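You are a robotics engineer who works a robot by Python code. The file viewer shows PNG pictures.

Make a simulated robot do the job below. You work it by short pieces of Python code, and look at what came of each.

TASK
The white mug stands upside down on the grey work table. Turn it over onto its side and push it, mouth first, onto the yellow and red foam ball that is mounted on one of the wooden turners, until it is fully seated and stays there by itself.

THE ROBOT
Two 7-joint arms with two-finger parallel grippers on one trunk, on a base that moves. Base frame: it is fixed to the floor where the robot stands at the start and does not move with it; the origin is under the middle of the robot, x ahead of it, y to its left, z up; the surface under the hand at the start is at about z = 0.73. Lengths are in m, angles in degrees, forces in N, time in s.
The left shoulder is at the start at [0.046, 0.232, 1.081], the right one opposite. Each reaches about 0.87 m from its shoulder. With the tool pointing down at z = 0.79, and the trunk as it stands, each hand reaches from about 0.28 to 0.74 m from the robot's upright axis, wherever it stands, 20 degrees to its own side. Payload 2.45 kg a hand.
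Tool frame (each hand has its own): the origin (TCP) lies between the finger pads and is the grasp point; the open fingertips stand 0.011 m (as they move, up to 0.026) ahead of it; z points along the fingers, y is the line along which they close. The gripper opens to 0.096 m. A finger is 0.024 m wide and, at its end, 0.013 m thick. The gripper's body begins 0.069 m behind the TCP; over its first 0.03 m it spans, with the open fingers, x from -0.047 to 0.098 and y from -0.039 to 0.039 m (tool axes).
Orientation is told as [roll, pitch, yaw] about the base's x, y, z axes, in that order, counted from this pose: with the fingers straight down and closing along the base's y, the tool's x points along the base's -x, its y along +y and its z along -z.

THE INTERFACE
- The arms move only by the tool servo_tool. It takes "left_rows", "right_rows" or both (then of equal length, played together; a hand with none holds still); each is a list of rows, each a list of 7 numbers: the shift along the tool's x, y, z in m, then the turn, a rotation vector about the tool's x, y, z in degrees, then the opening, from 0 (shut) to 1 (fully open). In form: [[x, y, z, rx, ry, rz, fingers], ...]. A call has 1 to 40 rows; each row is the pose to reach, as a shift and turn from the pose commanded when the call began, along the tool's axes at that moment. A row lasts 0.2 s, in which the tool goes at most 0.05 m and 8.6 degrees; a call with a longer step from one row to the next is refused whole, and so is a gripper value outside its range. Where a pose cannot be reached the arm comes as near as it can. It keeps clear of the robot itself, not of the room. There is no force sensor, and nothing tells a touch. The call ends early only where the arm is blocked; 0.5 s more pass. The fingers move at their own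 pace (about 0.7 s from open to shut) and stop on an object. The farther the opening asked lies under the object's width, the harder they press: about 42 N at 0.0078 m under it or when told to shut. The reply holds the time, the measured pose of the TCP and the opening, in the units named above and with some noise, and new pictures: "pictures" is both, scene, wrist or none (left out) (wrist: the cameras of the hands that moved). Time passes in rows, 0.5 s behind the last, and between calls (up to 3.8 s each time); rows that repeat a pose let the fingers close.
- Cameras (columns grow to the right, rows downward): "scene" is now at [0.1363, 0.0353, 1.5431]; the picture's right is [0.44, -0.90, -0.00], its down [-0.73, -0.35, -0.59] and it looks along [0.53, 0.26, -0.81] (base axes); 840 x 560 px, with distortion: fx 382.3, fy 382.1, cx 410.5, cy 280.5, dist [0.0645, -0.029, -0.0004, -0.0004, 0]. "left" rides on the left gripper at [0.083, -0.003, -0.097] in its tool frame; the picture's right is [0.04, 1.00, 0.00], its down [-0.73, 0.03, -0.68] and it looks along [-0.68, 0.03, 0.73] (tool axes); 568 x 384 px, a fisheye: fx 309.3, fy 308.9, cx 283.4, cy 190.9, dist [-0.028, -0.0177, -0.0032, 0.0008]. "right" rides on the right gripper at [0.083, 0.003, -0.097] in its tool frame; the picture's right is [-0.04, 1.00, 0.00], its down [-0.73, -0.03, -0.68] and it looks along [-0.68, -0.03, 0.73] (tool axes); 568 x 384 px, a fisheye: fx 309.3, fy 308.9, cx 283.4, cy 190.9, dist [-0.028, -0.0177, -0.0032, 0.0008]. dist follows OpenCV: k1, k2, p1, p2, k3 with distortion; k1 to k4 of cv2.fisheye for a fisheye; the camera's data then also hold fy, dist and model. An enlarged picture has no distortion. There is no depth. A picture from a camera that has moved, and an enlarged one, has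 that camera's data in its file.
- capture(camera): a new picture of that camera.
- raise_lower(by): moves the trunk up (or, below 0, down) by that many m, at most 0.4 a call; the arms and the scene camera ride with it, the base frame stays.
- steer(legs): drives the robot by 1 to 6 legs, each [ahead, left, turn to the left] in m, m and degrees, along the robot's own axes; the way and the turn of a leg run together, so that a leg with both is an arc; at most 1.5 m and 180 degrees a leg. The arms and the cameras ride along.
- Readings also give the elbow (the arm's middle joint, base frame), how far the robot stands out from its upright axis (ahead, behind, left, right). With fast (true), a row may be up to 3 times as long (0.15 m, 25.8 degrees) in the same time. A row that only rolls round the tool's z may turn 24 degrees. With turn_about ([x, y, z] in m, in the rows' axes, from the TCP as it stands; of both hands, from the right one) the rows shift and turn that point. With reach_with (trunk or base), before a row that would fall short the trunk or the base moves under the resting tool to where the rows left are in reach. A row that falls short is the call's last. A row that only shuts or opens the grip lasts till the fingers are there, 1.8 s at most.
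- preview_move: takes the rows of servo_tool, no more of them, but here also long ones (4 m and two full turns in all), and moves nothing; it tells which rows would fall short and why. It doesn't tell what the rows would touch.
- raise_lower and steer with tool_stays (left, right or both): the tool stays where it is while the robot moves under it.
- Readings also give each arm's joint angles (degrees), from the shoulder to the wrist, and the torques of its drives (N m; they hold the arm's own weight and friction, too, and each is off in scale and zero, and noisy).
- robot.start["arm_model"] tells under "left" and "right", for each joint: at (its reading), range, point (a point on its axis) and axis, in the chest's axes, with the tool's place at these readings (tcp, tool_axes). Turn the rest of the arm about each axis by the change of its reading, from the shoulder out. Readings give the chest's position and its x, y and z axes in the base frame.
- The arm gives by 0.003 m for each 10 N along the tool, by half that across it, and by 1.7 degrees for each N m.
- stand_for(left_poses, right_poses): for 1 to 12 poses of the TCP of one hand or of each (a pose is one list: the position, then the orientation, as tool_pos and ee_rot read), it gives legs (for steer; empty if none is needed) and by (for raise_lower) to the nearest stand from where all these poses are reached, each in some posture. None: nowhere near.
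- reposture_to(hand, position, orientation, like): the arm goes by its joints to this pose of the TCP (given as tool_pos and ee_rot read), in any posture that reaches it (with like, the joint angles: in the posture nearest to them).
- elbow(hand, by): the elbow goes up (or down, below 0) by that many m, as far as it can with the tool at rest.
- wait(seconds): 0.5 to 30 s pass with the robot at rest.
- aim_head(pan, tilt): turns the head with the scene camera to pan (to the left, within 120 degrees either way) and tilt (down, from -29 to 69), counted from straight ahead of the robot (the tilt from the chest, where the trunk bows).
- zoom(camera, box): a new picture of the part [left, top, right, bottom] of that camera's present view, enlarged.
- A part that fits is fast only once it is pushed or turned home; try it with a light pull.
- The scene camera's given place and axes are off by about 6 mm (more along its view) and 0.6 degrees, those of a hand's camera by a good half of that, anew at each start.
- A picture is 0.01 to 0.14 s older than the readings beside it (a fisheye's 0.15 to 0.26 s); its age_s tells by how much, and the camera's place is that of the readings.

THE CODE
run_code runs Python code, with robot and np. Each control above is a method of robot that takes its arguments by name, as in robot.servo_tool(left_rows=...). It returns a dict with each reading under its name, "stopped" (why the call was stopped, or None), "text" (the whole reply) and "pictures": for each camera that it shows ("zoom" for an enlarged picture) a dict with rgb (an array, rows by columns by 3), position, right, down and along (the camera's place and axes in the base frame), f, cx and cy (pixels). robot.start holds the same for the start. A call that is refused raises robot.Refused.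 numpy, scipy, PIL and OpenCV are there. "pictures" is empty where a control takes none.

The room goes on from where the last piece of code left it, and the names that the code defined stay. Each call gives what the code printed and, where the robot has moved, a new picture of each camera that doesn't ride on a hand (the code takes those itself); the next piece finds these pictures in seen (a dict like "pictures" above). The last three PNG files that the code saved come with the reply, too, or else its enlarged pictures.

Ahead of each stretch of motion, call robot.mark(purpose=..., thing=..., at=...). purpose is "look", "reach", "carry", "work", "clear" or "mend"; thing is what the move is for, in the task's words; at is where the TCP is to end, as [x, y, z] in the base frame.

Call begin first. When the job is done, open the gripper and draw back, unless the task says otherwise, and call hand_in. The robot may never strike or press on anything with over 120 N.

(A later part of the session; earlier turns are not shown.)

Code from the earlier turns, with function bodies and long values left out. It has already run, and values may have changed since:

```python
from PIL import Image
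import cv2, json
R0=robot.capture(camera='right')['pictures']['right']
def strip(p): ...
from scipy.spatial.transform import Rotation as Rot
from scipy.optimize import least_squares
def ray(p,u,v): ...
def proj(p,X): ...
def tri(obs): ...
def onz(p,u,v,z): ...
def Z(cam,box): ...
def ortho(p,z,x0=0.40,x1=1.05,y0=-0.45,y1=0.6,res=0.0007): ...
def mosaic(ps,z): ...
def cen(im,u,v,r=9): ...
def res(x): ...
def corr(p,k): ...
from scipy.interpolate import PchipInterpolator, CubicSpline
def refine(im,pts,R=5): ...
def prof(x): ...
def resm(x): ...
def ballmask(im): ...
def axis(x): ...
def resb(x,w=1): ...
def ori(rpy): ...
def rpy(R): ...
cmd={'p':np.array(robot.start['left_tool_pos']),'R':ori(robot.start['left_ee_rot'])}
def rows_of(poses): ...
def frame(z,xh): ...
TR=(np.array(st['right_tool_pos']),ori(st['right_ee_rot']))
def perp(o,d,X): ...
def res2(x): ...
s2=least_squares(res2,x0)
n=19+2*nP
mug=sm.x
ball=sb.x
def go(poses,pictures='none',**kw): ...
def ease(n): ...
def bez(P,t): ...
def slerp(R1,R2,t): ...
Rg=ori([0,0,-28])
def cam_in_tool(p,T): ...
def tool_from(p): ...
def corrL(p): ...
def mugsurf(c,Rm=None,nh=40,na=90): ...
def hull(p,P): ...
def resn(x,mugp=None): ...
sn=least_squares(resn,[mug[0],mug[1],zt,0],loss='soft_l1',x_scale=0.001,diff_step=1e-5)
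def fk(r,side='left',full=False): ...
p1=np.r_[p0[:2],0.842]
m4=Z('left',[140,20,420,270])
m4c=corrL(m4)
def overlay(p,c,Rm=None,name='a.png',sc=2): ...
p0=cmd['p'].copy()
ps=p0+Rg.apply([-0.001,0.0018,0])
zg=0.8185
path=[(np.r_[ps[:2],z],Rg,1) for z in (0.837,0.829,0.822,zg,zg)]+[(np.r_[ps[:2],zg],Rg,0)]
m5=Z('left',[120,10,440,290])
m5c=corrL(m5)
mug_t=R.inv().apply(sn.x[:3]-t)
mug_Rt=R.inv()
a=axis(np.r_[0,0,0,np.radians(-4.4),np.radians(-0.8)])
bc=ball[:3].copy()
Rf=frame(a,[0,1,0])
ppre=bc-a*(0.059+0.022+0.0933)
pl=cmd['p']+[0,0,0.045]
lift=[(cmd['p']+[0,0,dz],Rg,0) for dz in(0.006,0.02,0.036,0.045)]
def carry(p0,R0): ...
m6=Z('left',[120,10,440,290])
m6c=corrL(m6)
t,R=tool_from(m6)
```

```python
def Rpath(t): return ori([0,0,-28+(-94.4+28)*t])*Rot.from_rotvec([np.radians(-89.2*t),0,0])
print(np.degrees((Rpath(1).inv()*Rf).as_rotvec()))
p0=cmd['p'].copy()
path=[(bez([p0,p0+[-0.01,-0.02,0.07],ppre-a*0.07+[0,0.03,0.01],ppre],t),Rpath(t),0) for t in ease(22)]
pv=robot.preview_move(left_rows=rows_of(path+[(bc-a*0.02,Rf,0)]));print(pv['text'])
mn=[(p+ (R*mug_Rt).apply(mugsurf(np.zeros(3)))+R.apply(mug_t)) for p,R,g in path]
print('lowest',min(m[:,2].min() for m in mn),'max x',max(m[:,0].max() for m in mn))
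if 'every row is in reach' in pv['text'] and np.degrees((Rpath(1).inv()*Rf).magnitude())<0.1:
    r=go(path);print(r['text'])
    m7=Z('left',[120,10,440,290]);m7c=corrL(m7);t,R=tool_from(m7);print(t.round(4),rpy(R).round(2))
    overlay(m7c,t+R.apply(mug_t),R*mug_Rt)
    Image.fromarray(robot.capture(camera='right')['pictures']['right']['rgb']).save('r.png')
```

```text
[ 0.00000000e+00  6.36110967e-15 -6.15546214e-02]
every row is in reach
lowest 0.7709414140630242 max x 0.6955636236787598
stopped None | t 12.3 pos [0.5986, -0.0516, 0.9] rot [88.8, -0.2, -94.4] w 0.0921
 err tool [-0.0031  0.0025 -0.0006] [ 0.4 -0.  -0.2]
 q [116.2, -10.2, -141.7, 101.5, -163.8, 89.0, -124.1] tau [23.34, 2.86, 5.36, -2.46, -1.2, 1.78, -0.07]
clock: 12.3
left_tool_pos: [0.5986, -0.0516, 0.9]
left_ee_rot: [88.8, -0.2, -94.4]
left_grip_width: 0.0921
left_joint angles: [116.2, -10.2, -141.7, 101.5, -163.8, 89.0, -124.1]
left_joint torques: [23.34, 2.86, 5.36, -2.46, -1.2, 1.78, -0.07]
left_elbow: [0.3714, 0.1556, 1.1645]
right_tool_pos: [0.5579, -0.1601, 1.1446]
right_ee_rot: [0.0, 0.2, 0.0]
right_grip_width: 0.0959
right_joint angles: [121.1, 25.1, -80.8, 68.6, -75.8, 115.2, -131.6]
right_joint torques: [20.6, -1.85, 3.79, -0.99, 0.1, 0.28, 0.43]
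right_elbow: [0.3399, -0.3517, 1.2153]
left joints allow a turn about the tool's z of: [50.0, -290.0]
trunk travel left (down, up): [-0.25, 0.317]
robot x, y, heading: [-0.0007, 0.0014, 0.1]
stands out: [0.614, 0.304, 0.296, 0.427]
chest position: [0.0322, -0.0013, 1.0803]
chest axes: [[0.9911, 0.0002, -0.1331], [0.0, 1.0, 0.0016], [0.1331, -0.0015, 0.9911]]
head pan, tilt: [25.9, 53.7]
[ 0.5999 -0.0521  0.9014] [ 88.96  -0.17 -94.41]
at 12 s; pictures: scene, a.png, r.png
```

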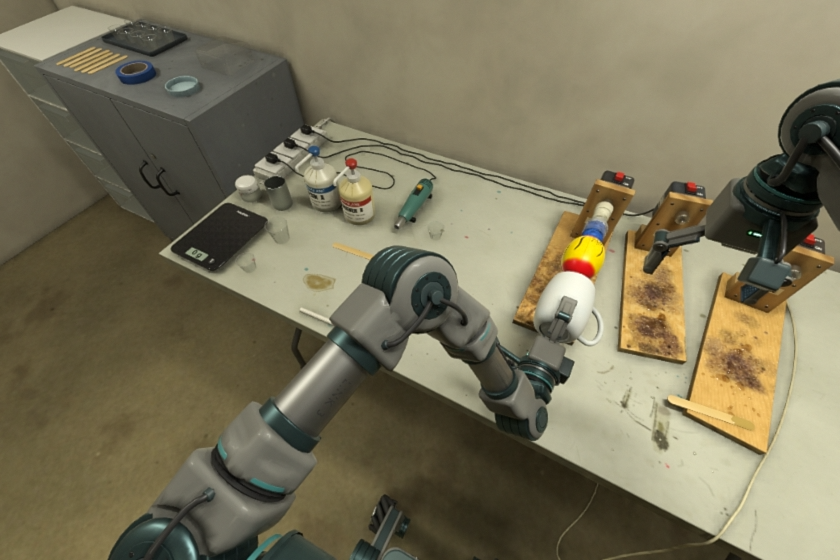

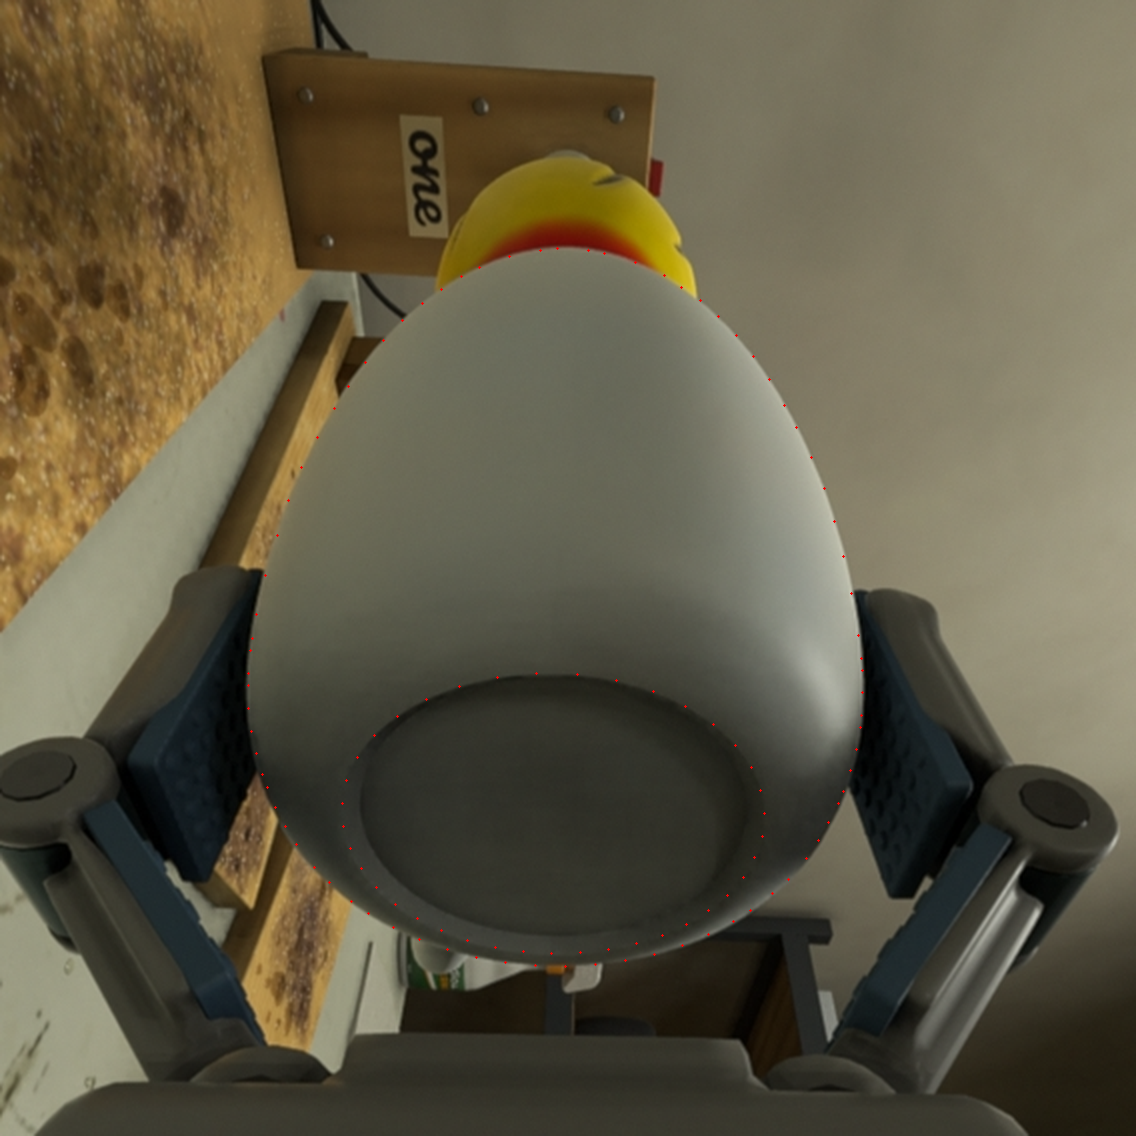

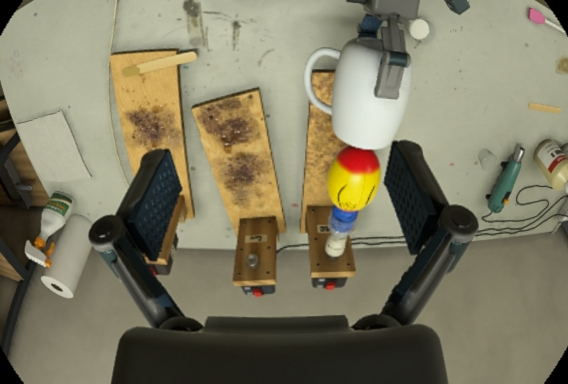

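```python
aR=Z('right',[270,20,450,280]);aL=Z('left',[205,20,365,140]);aS=Z('scene',[500,190,660,360])
cgR,MgR=cam_in_tool(R0,TR);ctR,MtR=cam_in_tool(corr(R0,2),TR)
def corrR(p):
    M=np.c_[p['right'],p['down'],p['along']];R=Rot.from_matrix(M@np.linalg.inv(MgR));t=np.array(p['position'])-R.apply(cgR)
    q=dict(p);q['position']=t+R.apply(ctR);q['right'],q['down'],q['along']=(R.as_matrix()@MtR).T;return q
aRc,aLc,aSc=corrR(aR),corrL(aL),corr(aS,0)
def ballsurf(b):
    F=frame(axis(b),[0,1,0]);th=np.linspace(0,np.pi,50);an=np.linspace(0,2*np.pi,70)
    return b[:3]+F.apply(np.stack([b[6]*np.outer(np.sin(th),np.cos(an)).ravel(),b[6]*np.outer(np.sin(th),np.sin(an)).ravel(),np.repeat(b[5]*np.cos(th),70)],1))
scr=s2.x[n+3:].reshape(-1,3)[:3]
def ov2(p,name,t,R,sc=2):
    im=np.array(Image.fromarray(p['rgb']).resize((p['rgb'].shape[1]*sc,p['rgb'].shape[0]*sc),Image.LANCZOS))
    for Q,col in((hull(p,mugsurf(t+R.apply(mug_t),R*mug_Rt)),(255,0,0)),(hull(p,ballsurf(ball)),(0,255,255)),(proj(p,scr),(0,255,0))):
        for q in Q: cv2.circle(im,tuple(int(round((v+.5)*sc-.5)) for v in q),2,col,-1)
    Image.fromarray(im).save(name)
t,R=tool_from(aL)
ov2(aRc,'ar.png',t,R);ov2(aLc,'al.png',t,R);ov2(aSc,'as.png',t,R)
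for z in (aR,aL,aS):print(strip(z))
```

```text
{'position': [0.4753, -0.1569, 1.2409], 'right': [0.0411, 0.9992, -0.0004], 'down': [0.7361, -0.03, 0.6762], 'along': [0.6756, -0.028, -0.7367], 'f': 534.6, 'cx': 108.0, 'cy': 387.9, 'age_s': 0.211}
{'position': [0.5084, 0.0387, 0.9002], 'right': [0.0226, 0.0414, 0.9989], 'down': [-0.7324, -0.6794, 0.0447], 'along': [0.6805, -0.7326, 0.0149], 'f': 941.0, 'cx': 277.7, 'cy': 666.0, 'age_s': 0.193}
{'position': [0.1394, 0.0312, 1.5414], 'right': [0.4369, -0.8995, -0.0041], 'down': [-0.7284, -0.3511, -0.5884], 'along': [0.5278, 0.2601, -0.8086], 'f': 1276.5, 'cx': -136.8, 'cy': 300.2, 'age_s': 0.042}
at 12 s; pictures: ar.png, al.png, as.png
```

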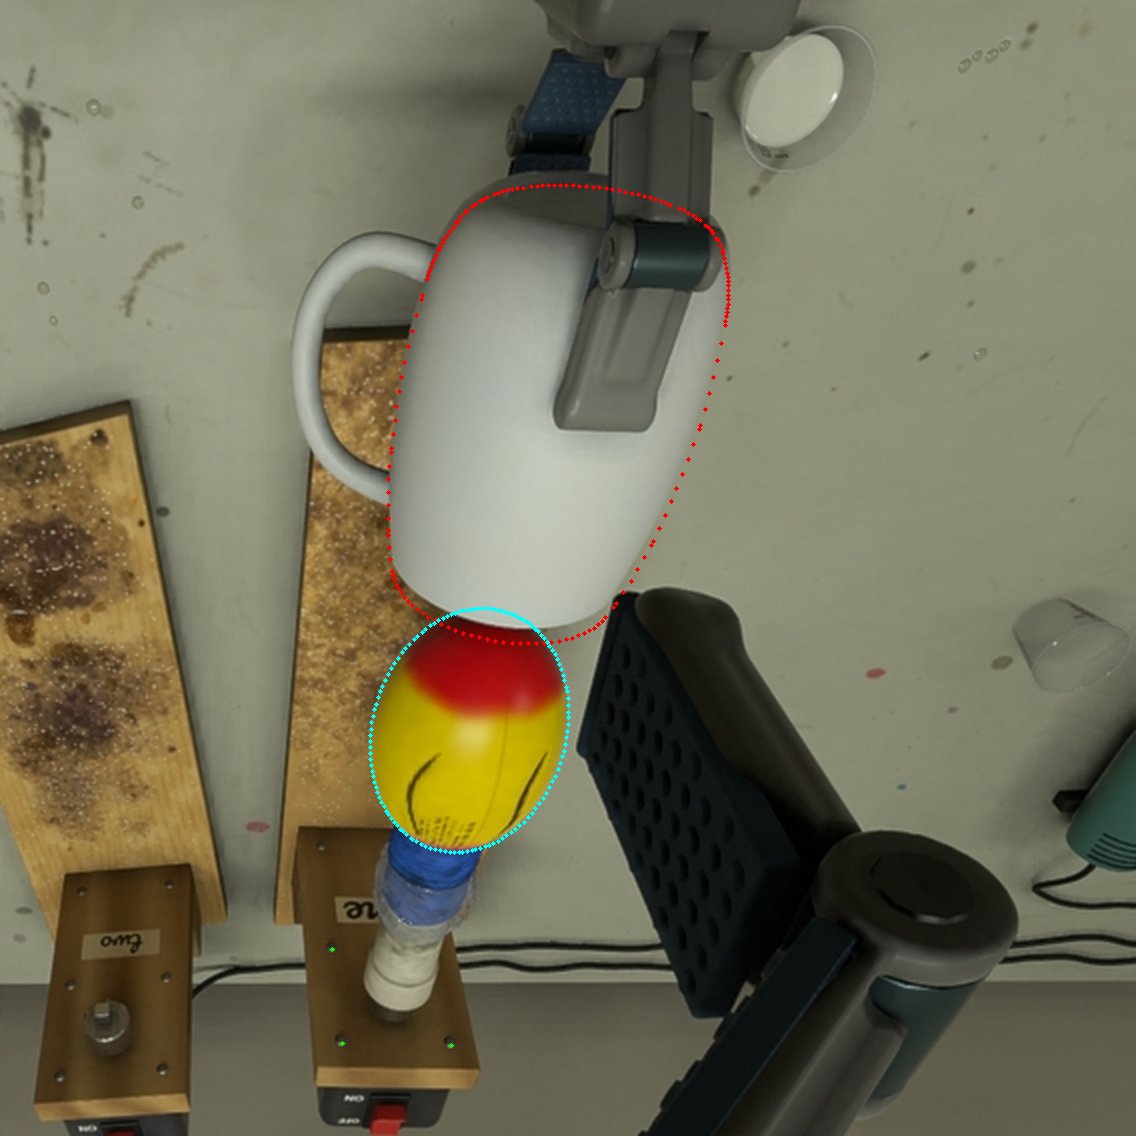

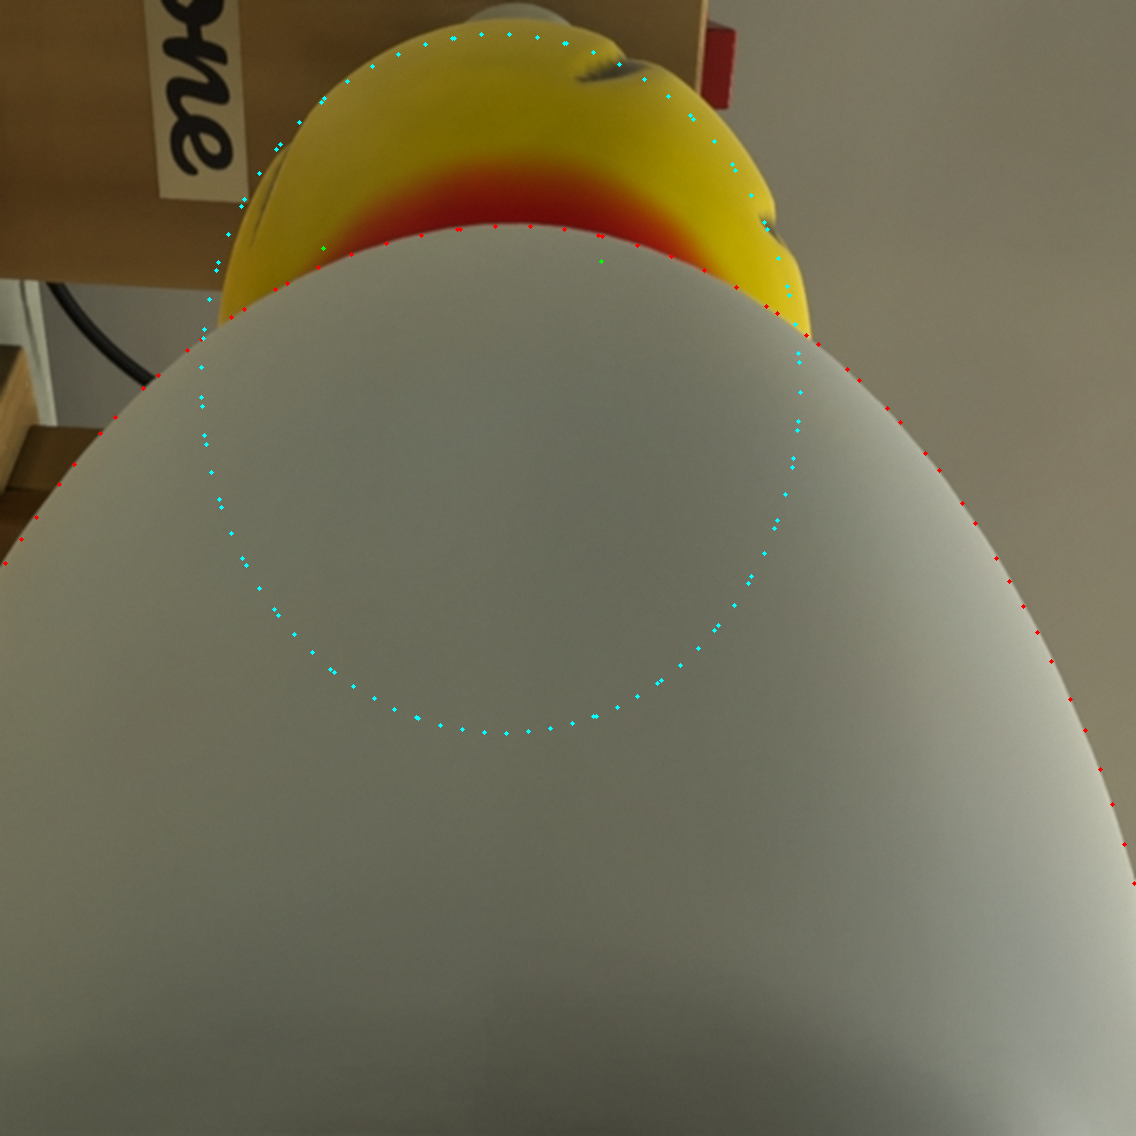

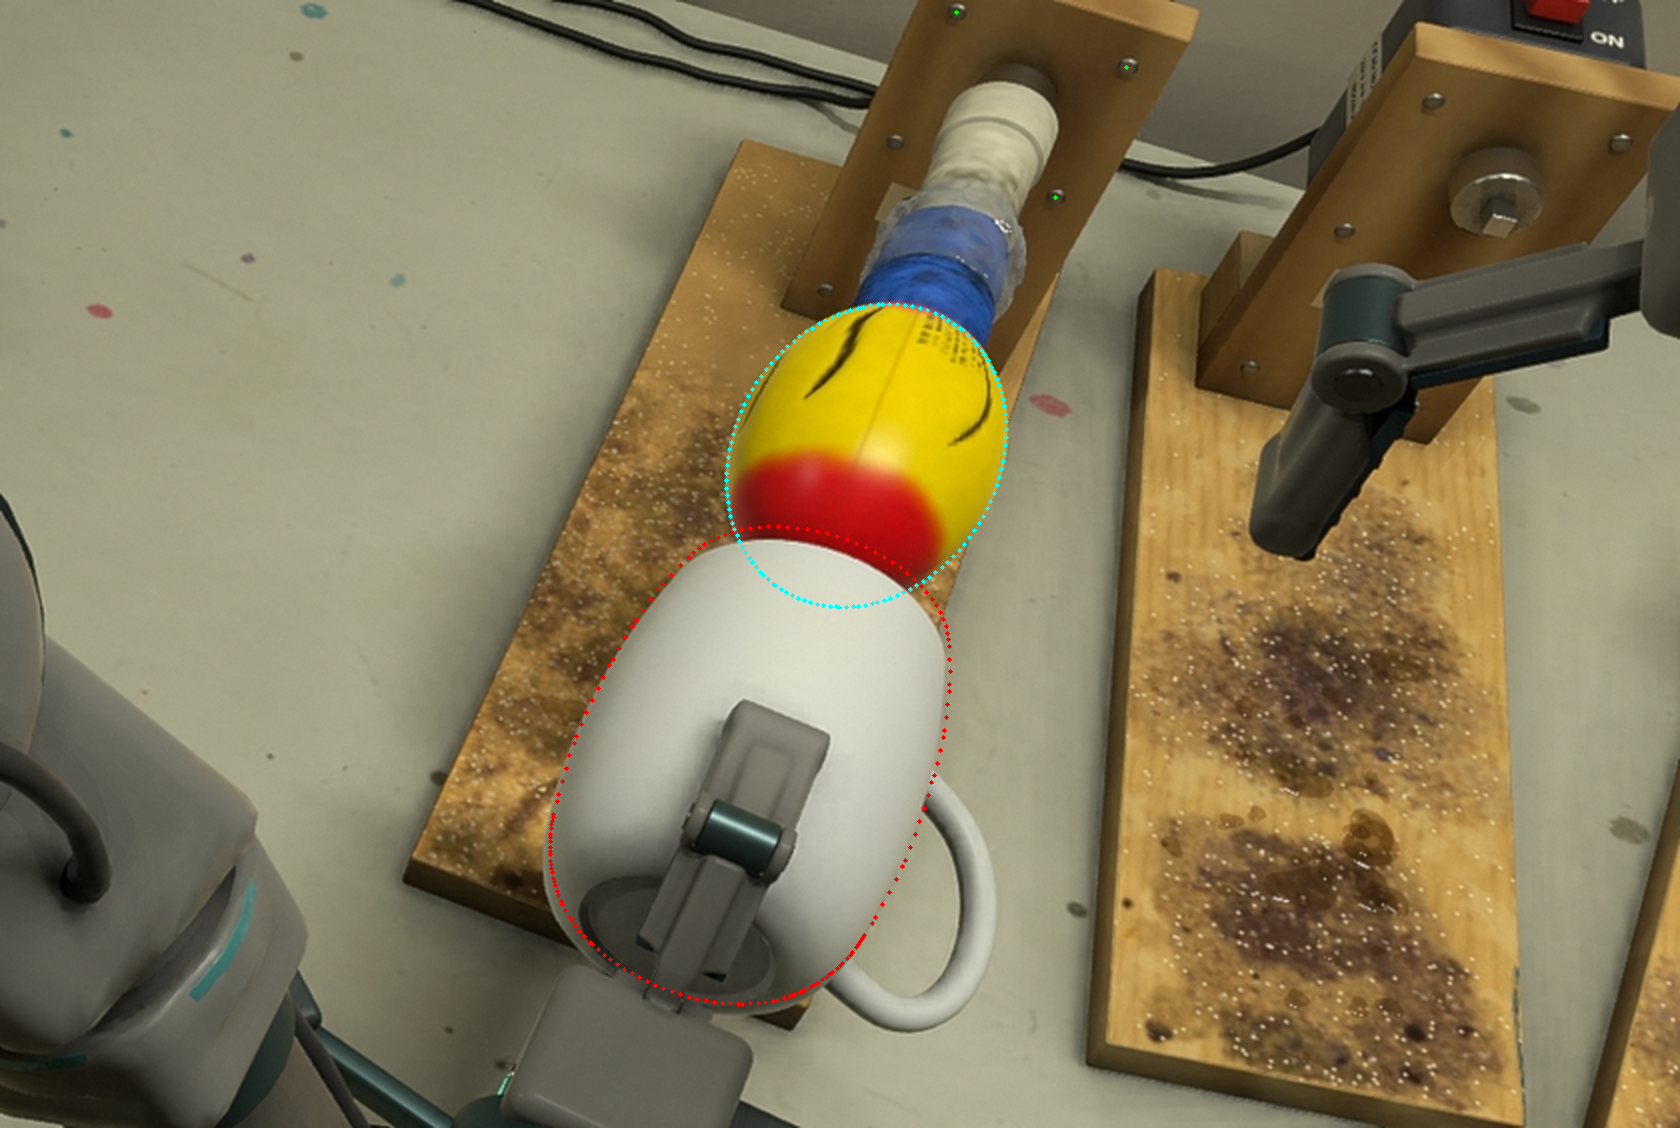

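```python
h2=lambda P:np.array(P,float)/2-0.25
mR=refine(aR['rgb'],h2([(560,172),(500,181),(462,210),(440,240),(415,310),(400,380),(391,450),(389,520),(395,568),(425,598),(470,621),(520,628),(570,623),(605,606),(640,558),(670,497),(696,430),(715,360),(727,300)]),2)[[1,2,4,5,6,7,8,9,10,11,12,14,15,16,17]]
mS=refine(aS['rgb'],h2([(560,935),(545,870),(552,800),(580,720),(620,640),(660,588),(700,550),(740,541),(780,539),(830,549),(880,571),(920,600),(946,645),(946,710),(935,770),(912,850),(880,920),(850,965),(810,1000)]),2)[1:-1]
bl=h2([(218,325),(228,265),(250,200),(300,122),(350,76),(410,40),(470,21),(520,18),(570,25),(680,88),(730,136),(765,190),(800,275),(810,330)]);bl=refine(aL['rgb'],bl,2)[1:-1]
cR2=refine(aR['rgb'],ballmask(aR['rgb'])[::8],2);cR2=cR2[cR2[:,1]>325]
cS2=refine(aS['rgb'],ballmask(aS['rgb'])[::10],2);cS2=cS2[(cS2[:,1]<255)|((cS2[:,0]>475)&(cS2[:,1]<280))]
SC={'a':[('L',m7c,616,115),('S',aSc,957,12),('R',aRc,450,1042)],'b':[('S',aSc,1128,68),('R',aRc,340,1040)],'c':[('S',aSc,1056,197),('R',aRc,331,946)],
'd':[('L',m7c,480,106),('S',aSc,896,142)],'e':[('L',m7c,305,95),('S',aSc,825,290)],'f':[('L',m7c,326,241),('R',aRc,321,847)]}
tL,RL=tool_from(aL)
hs,rs=prof(mug);hh=np.linspace(0,mug[2],400);rr_=PchipInterpolator(hs,rs)(hh)
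def mugdist(o,d,c,Rm):
    o=Rm.inv().apply(o-c);d=Rm.inv().apply(d);P=o+d*((hh-o[2])/d[2])[:,None]
    e=np.hypot(P[:,0],P[:,1])-rr_;i=np.argmin(e)
    if i in(0,len(hh)-1):
        u=P[i,:2]/np.hypot(*P[i,:2]);k=abs(u@d[:2]/d[2]);return e[i]/np.sqrt(1+k*k)
    return e[i]
def elld(o,d,b):
    a_=axis(b);M=np.eye(3)+(b[6]/b[5]-1)*np.outer(a_,a_);oo=M@(o-b[:3]);dd=M@d;dd/=np.linalg.norm(dd);return np.linalg.norm(oo-dd*(oo@dd))-b[6]
def resj(x):
    b=x[:8];dt=x[8:11];dR=Rot.from_rotvec(x[11:14]);dS=x[14:17];dRr=x[17:20];F=x[20:].reshape(-1,3)
    def rr(k,p,u,v):
        o,d=ray(p,u,v)
        if k=='L': return tL+dt+dR.apply(o-tL),dR.apply(d)
        return o+(dS if k=='S' else dRr),d
    out=list(resb(b)*0.6)
    Rt=dR*RL;c=tL+dt+Rt.apply(mug_t);Rm=Rt*mug_Rt
    out+=[mugdist(*rr('R',aRc,*q),c,Rm)/0.0005 for q in mR]+[mugdist(*rr('S',aSc,*q),c,Rm)/0.0006 for q in mS]
    out+=[elld(*rr('L',aLc,*q),b)/0.0004 for q in bl]+[elld(*rr('R',aRc,*q),b)/0.0007 for q in cR2]+[elld(*rr('S',aSc,*q),b)/0.0007 for q in cS2]
    for X,ob in zip(F,SC.values()):
        for k,p,u,v in ob: out+=list(perp(*rr(k,p,u/2-.25,v/2-.25),X)/0.0005)
    out+=list(dt/0.003)+list(x[11:14]/np.radians(0.4))+list(dS/0.001)+list(dRr/0.001)
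    return np.array(out)
x0=np.r_[ball,np.zeros(12),np.concatenate([tri([(p,u/2,v/2) for k,p,u,v in ob])[0] for ob in SC.values()])]
sj=least_squares(resj,x0,loss='soft_l1',x_scale=0.001);x=sj.x
print('ball',x[:3].round(4),np.degrees(x[3:5]).round(2),x[5:8].round(4));print('dt',x[8:11].round(4),np.degrees(x[11:14]).round(2),x[14:20].round(4));print(x[20:].reshape(-1,3).round(4))
print(sj.fun[len(resb(ball)):].round(1))
Rt=Rot.from_rotvec(x[11:14])*RL;tt=tL+x[8:11]
print('ball centre in tool',Rt.inv().apply(x[:3]-tt).round(4),'axis in tool',np.degrees(Rt.inv().apply(axis(x))[:2]).round(2))
```

```text
ball [ 0.7732 -0.062   0.8951] [-4.59 -1.78] [0.059  0.0397 0.018 ]
dt [-0.0039  0.0009 -0.0022] [-0.06 -0.17 -0.54] [-0.0002  0.0001 -0.0001 -0.0014 -0.0002  0.0031]
[[ 0.981  -0.0493  0.9117]
 [ 0.9788 -0.1091  0.9098]
 [ 0.9789 -0.109   0.8455]
 [ 0.981  -0.0491  0.848 ]
 [ 0.9803 -0.0487  0.767 ]
 [ 0.9778 -0.109   0.7661]]
[-0.8 -0.2  0.5 -0.5  1.3 -1.1 -0.6 -0.4 -0.3 -0.5 -0.2  0.5 -0.  -0.4
 -0.6 -0.   1.3  0.3  0.4  0.5  0.7  0.1  0.   0.1 -0.  -0.4 -0.3 -0.6
  1.3  0.3  0.7  0.1  0.6  0.4 -0.4  0.4  0.3  0.6  0.5  0.6 -0.5  0.3
  0.5  0.4 -1.4 -0.8  0.9  0.1 -2.3 -2.2 -0.9 -0.1  0.4  0.5  0.7  0.8
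 -0.  -1.1 -1.2 -0.5  0.3  0.7 -1.9 -0.2 -0.5 -0.4 -0.3 -0.2  0.1 -0.4
 -0.4  0.1  0.2  0.4  0.6  0.6  0.7  0.  -1.3 -2.2 -2.1  0.5 -1.1 -0.8
 -1.7 -0.7  0.3 -0.1 -0.3 -0.2 -0.1  0.1 -0.3  0.6  0.2  0.1  0.3  0.5
 -0.2 -0.8 -1.3 -0.3  0.1  0.7  0.   0.  -1.1  0.2 -0.1  0.2 -0.2  0.4
 -0.2  0.6 -0.4  0.2 -0.6 -0.   0.  -0.1  0.  -0.   0.1  0.1  0.3  0.
 -0.1 -0.3 -0.   0.   0.1  0.  -0.  -0.1 -0.  -0.1 -0.2 -0.1  0.1  0.2
  0.1 -1.3  0.3 -0.7 -0.1 -0.4 -1.4 -0.2  0.1 -0.1 -1.4 -0.2  3.1]
ball centre in tool [ 0.0046 -0.0014  0.1775] axis in tool [ 0.37 -0.92]
at 12 s; pictures: none, as the robot has not moved
```

```python
ball=x[:8].copy();SCR=x[20:].reshape(-1,3).copy();scr=SCR
bt=Rt.inv().apply(x[:3]-tt);at=Rt.inv().apply(axis(x))
Rins=cmd['R']*frame(at,[1,0,0]);ains=Rins.apply([0,0,1]);bcmd=cmd['p']+cmd['R'].apply(bt-[0.0005,0,0])
def P(s_): return bcmd-ains*s_
print(robot.preview_move(left_rows=rows_of([(P(s_),Rins,0) for s_ in(0.17,0.14,0.1,0.06,0.02)]))['text'])
robot.mark(purpose='work',thing='white mug onto the foam ball',at=[float(v) for v in P(0.039)])
p0,R0_=cmd['p'].copy(),cmd['R']
path=[]
for t_ in ease(7):
    s_=0.1775+(0.116-0.1775)*t_;k=min(1,t_*2.5)
    path.append((P(s_)+(1-k)*(p0-P(0.1775)),slerp(R0_,Rins,k),0))
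r=go(path)
def views():
    global vR,vL,vS,vRc,vLc,vSc
    vR=Z('right',[280,50,440,290]);vL=Z('left',[120,10,440,290]);vS=Z('scene',[510,175,660,345])
    vRc,vLc,vSc=corrR(vR),corrL(vL),corr(vS,0)
    t,R=tool_from(vL);print('tool',t.round(4),rpy(R).round(2))
    t2=t+x[8:11];R2=Rot.from_rotvec(x[11:14])*R
    print('ball in tool',R2.inv().apply(ball[:3]-t2).round(4),np.degrees(R2.inv().apply(axis(ball))[:2]).round(2))
    q=dict(vLc);dR=Rot.from_rotvec(x[11:14]);q['position']=t2+dR.apply(vLc['position']-t)
    for k in('right','down','along'):q[k]=dR.apply(vLc[k])
    vRc['position']=vRc['position']+x[17:20]
    ov2(vRc,'ar.png',t2,R2);ov2(q,'al.png',t2,R2);ov2(vSc,'as.png',t2,R2)
views()
```

```text
every row is in reach
stopped None | t 14.9 pos [0.6598, -0.0505, 0.8995] rot [88.4, 0.0, -94.2] w 0.0921
 err tool [-0.0007  0.0024 -0.0013] [-0.12 -0.17 -0.01]
 q [113.2, -10.7, -144.7, 88.6, -164.6, 77.9, -124.8] tau [24.6, 3.01, 3.97, -3.86, -0.75, 1.69, 0.03]
tool [ 0.6601 -0.0524  0.8991] [ 8.845e+01 -7.000e-02 -9.424e+01]
ball in tool [-0.0006  0.0009  0.1175] [ 0.19 -0.41]
at 15 s; pictures: scene, ar.png, al.png, as.png
```

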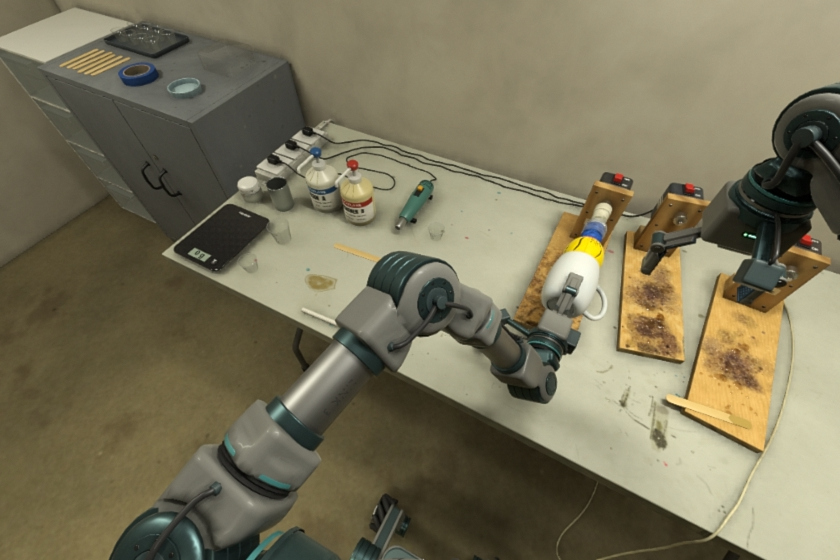

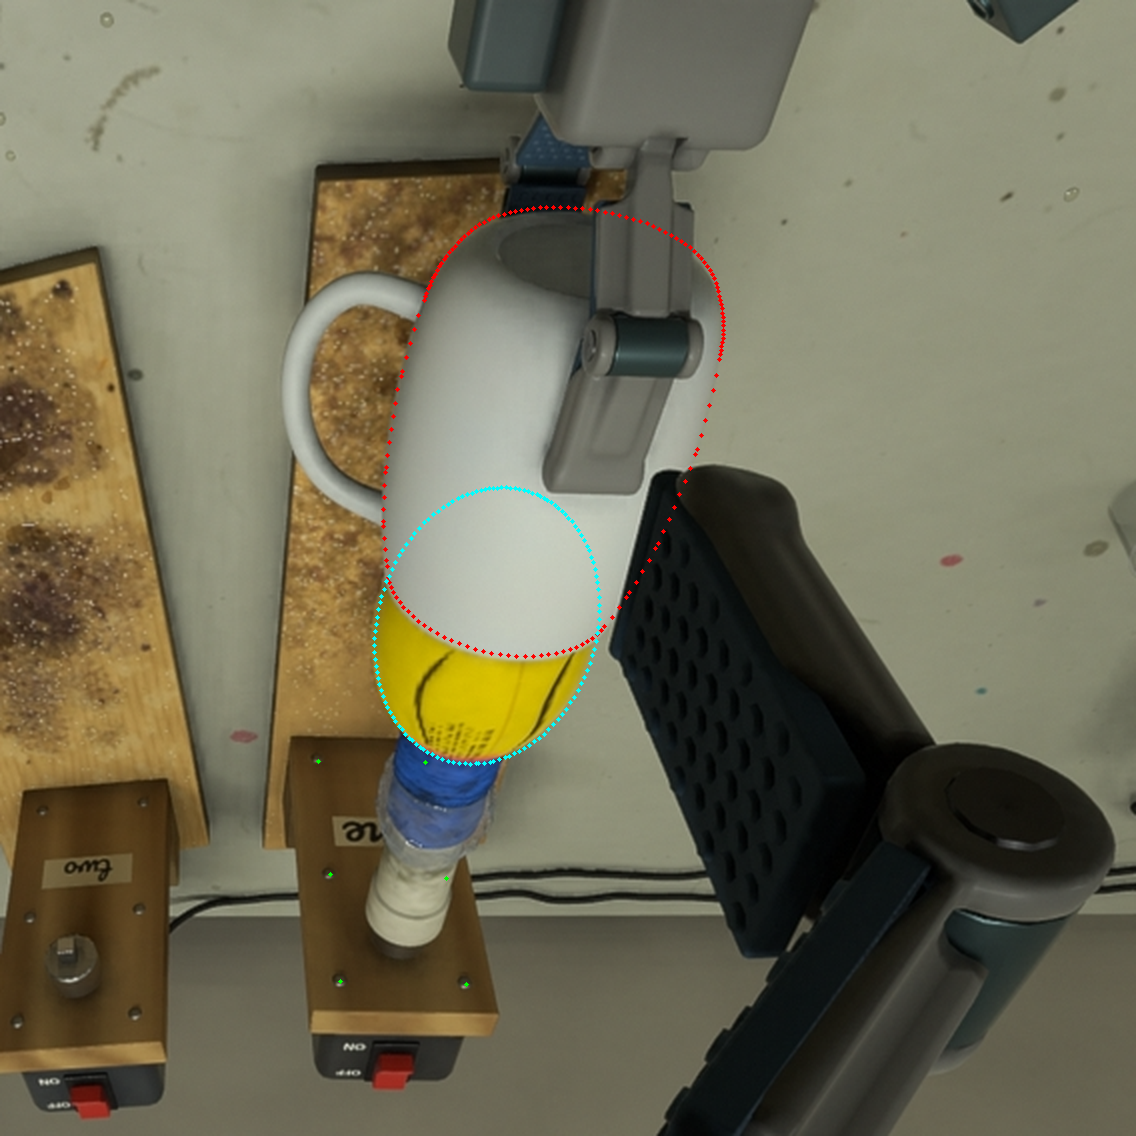

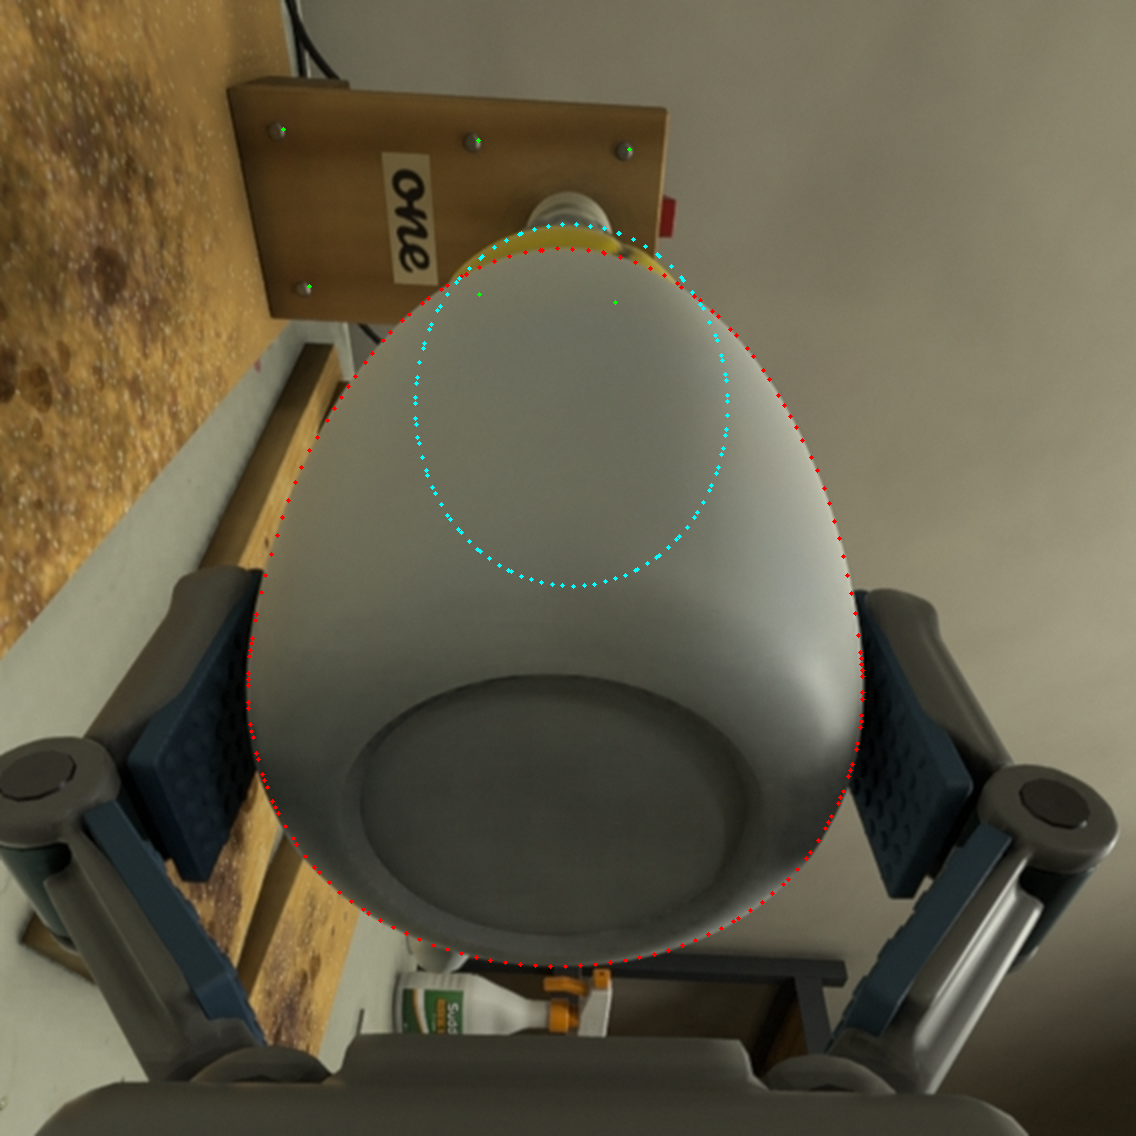

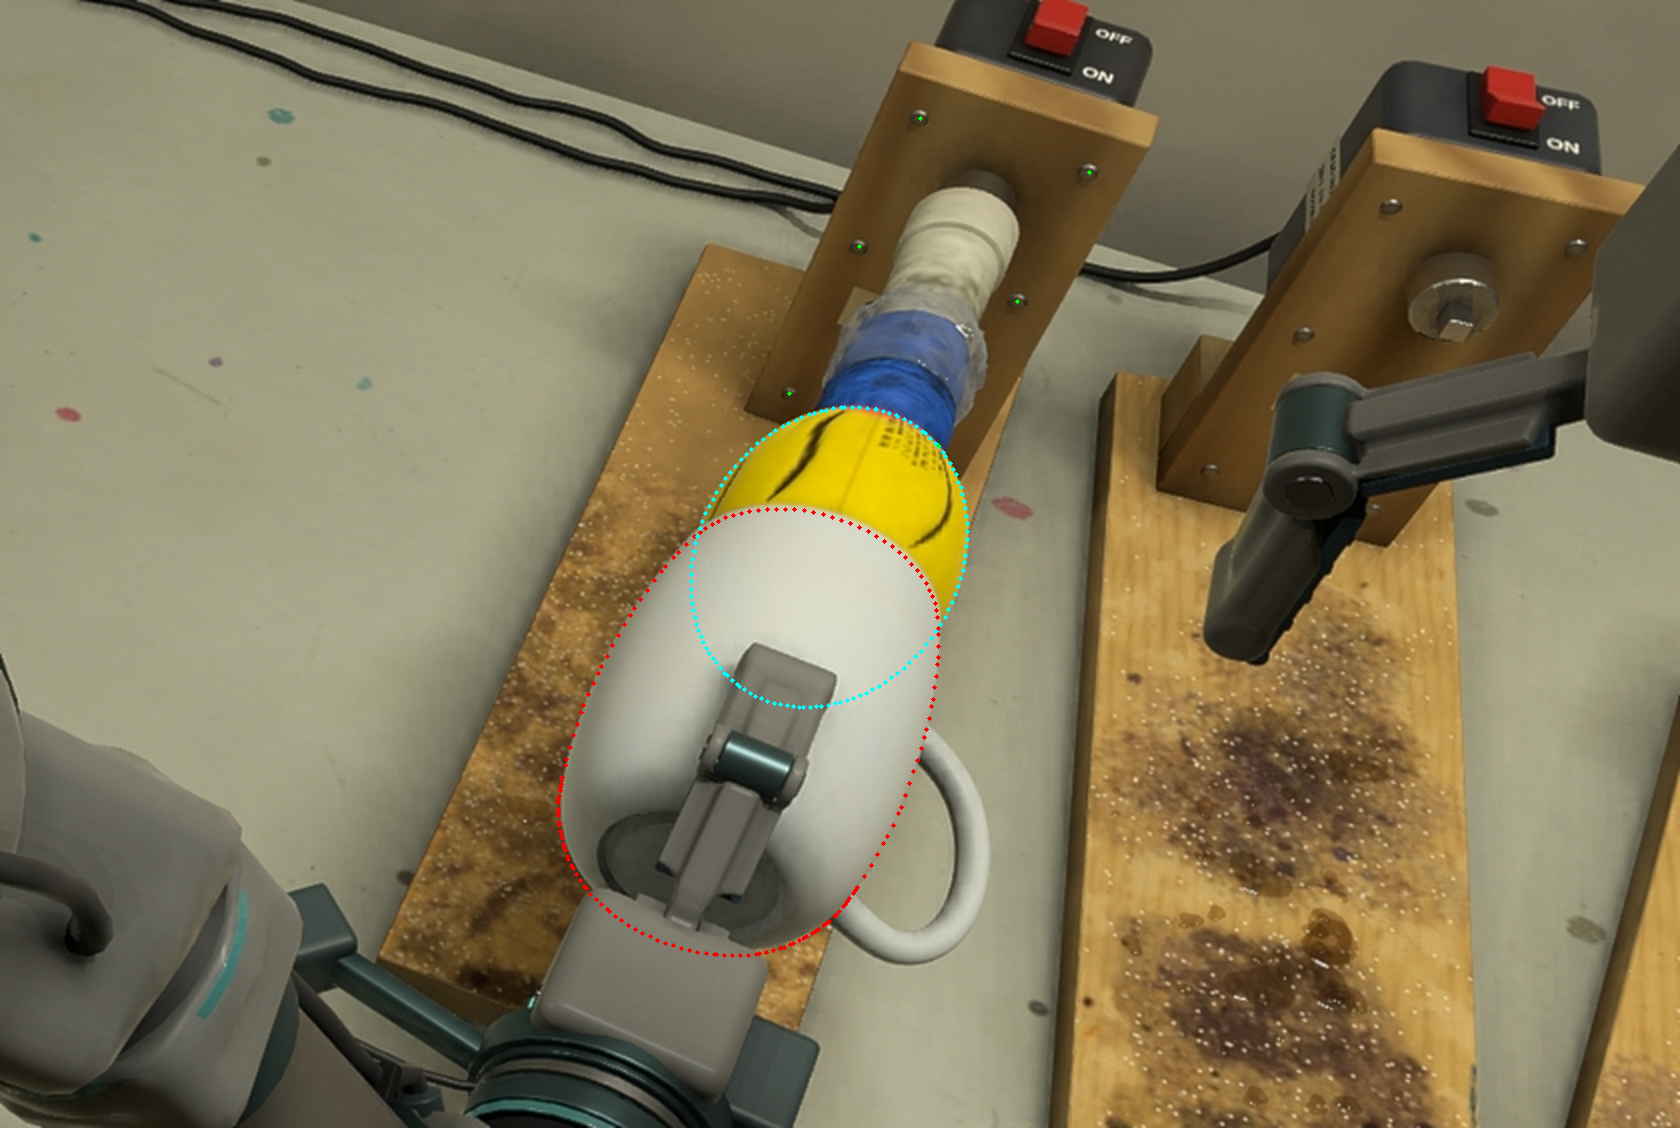

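```python
s_now=0.116
def push(s1,n_,g=0):
    global s_now
    r=go([(P(s_now+(s1-s_now)*t_),Rins,g) for t_ in np.arange(1,n_+1)/n_]);s_now=s1
    tcp,pts,axs=fk(r,full=True);Jv=np.cross(axs,tcp-pts);print(' J^T a',(Jv@ains).round(2))
    return r
r=push(0.096,4);views()
```

```text
stopped None | t 16.1 pos [0.6791, -0.0525, 0.8983] rot [88.4, 0.0, -94.0] w 0.0921
 err tool [-0.0013  0.0018 -0.0019] [-0.12  0.03 -0.01]
 q [112.9, -12.0, -146.7, 84.1, -163.6, 74.3, -124.0] tau [25.37, 2.47, 4.23, -4.24, -1.09, 1.76, 0.05]
 J^T a [ 0.16  0.23 -0.09 -0.28  0.   -0.   -0.  ]
tool [ 0.6801 -0.0515  0.8986] [ 8.850e+01 -3.000e-02 -9.406e+01]
ball in tool [-0.0035  0.001   0.0977] [ 0.01 -0.45]
at 16 s; pictures: scene, ar.png, al.png, as.png
```

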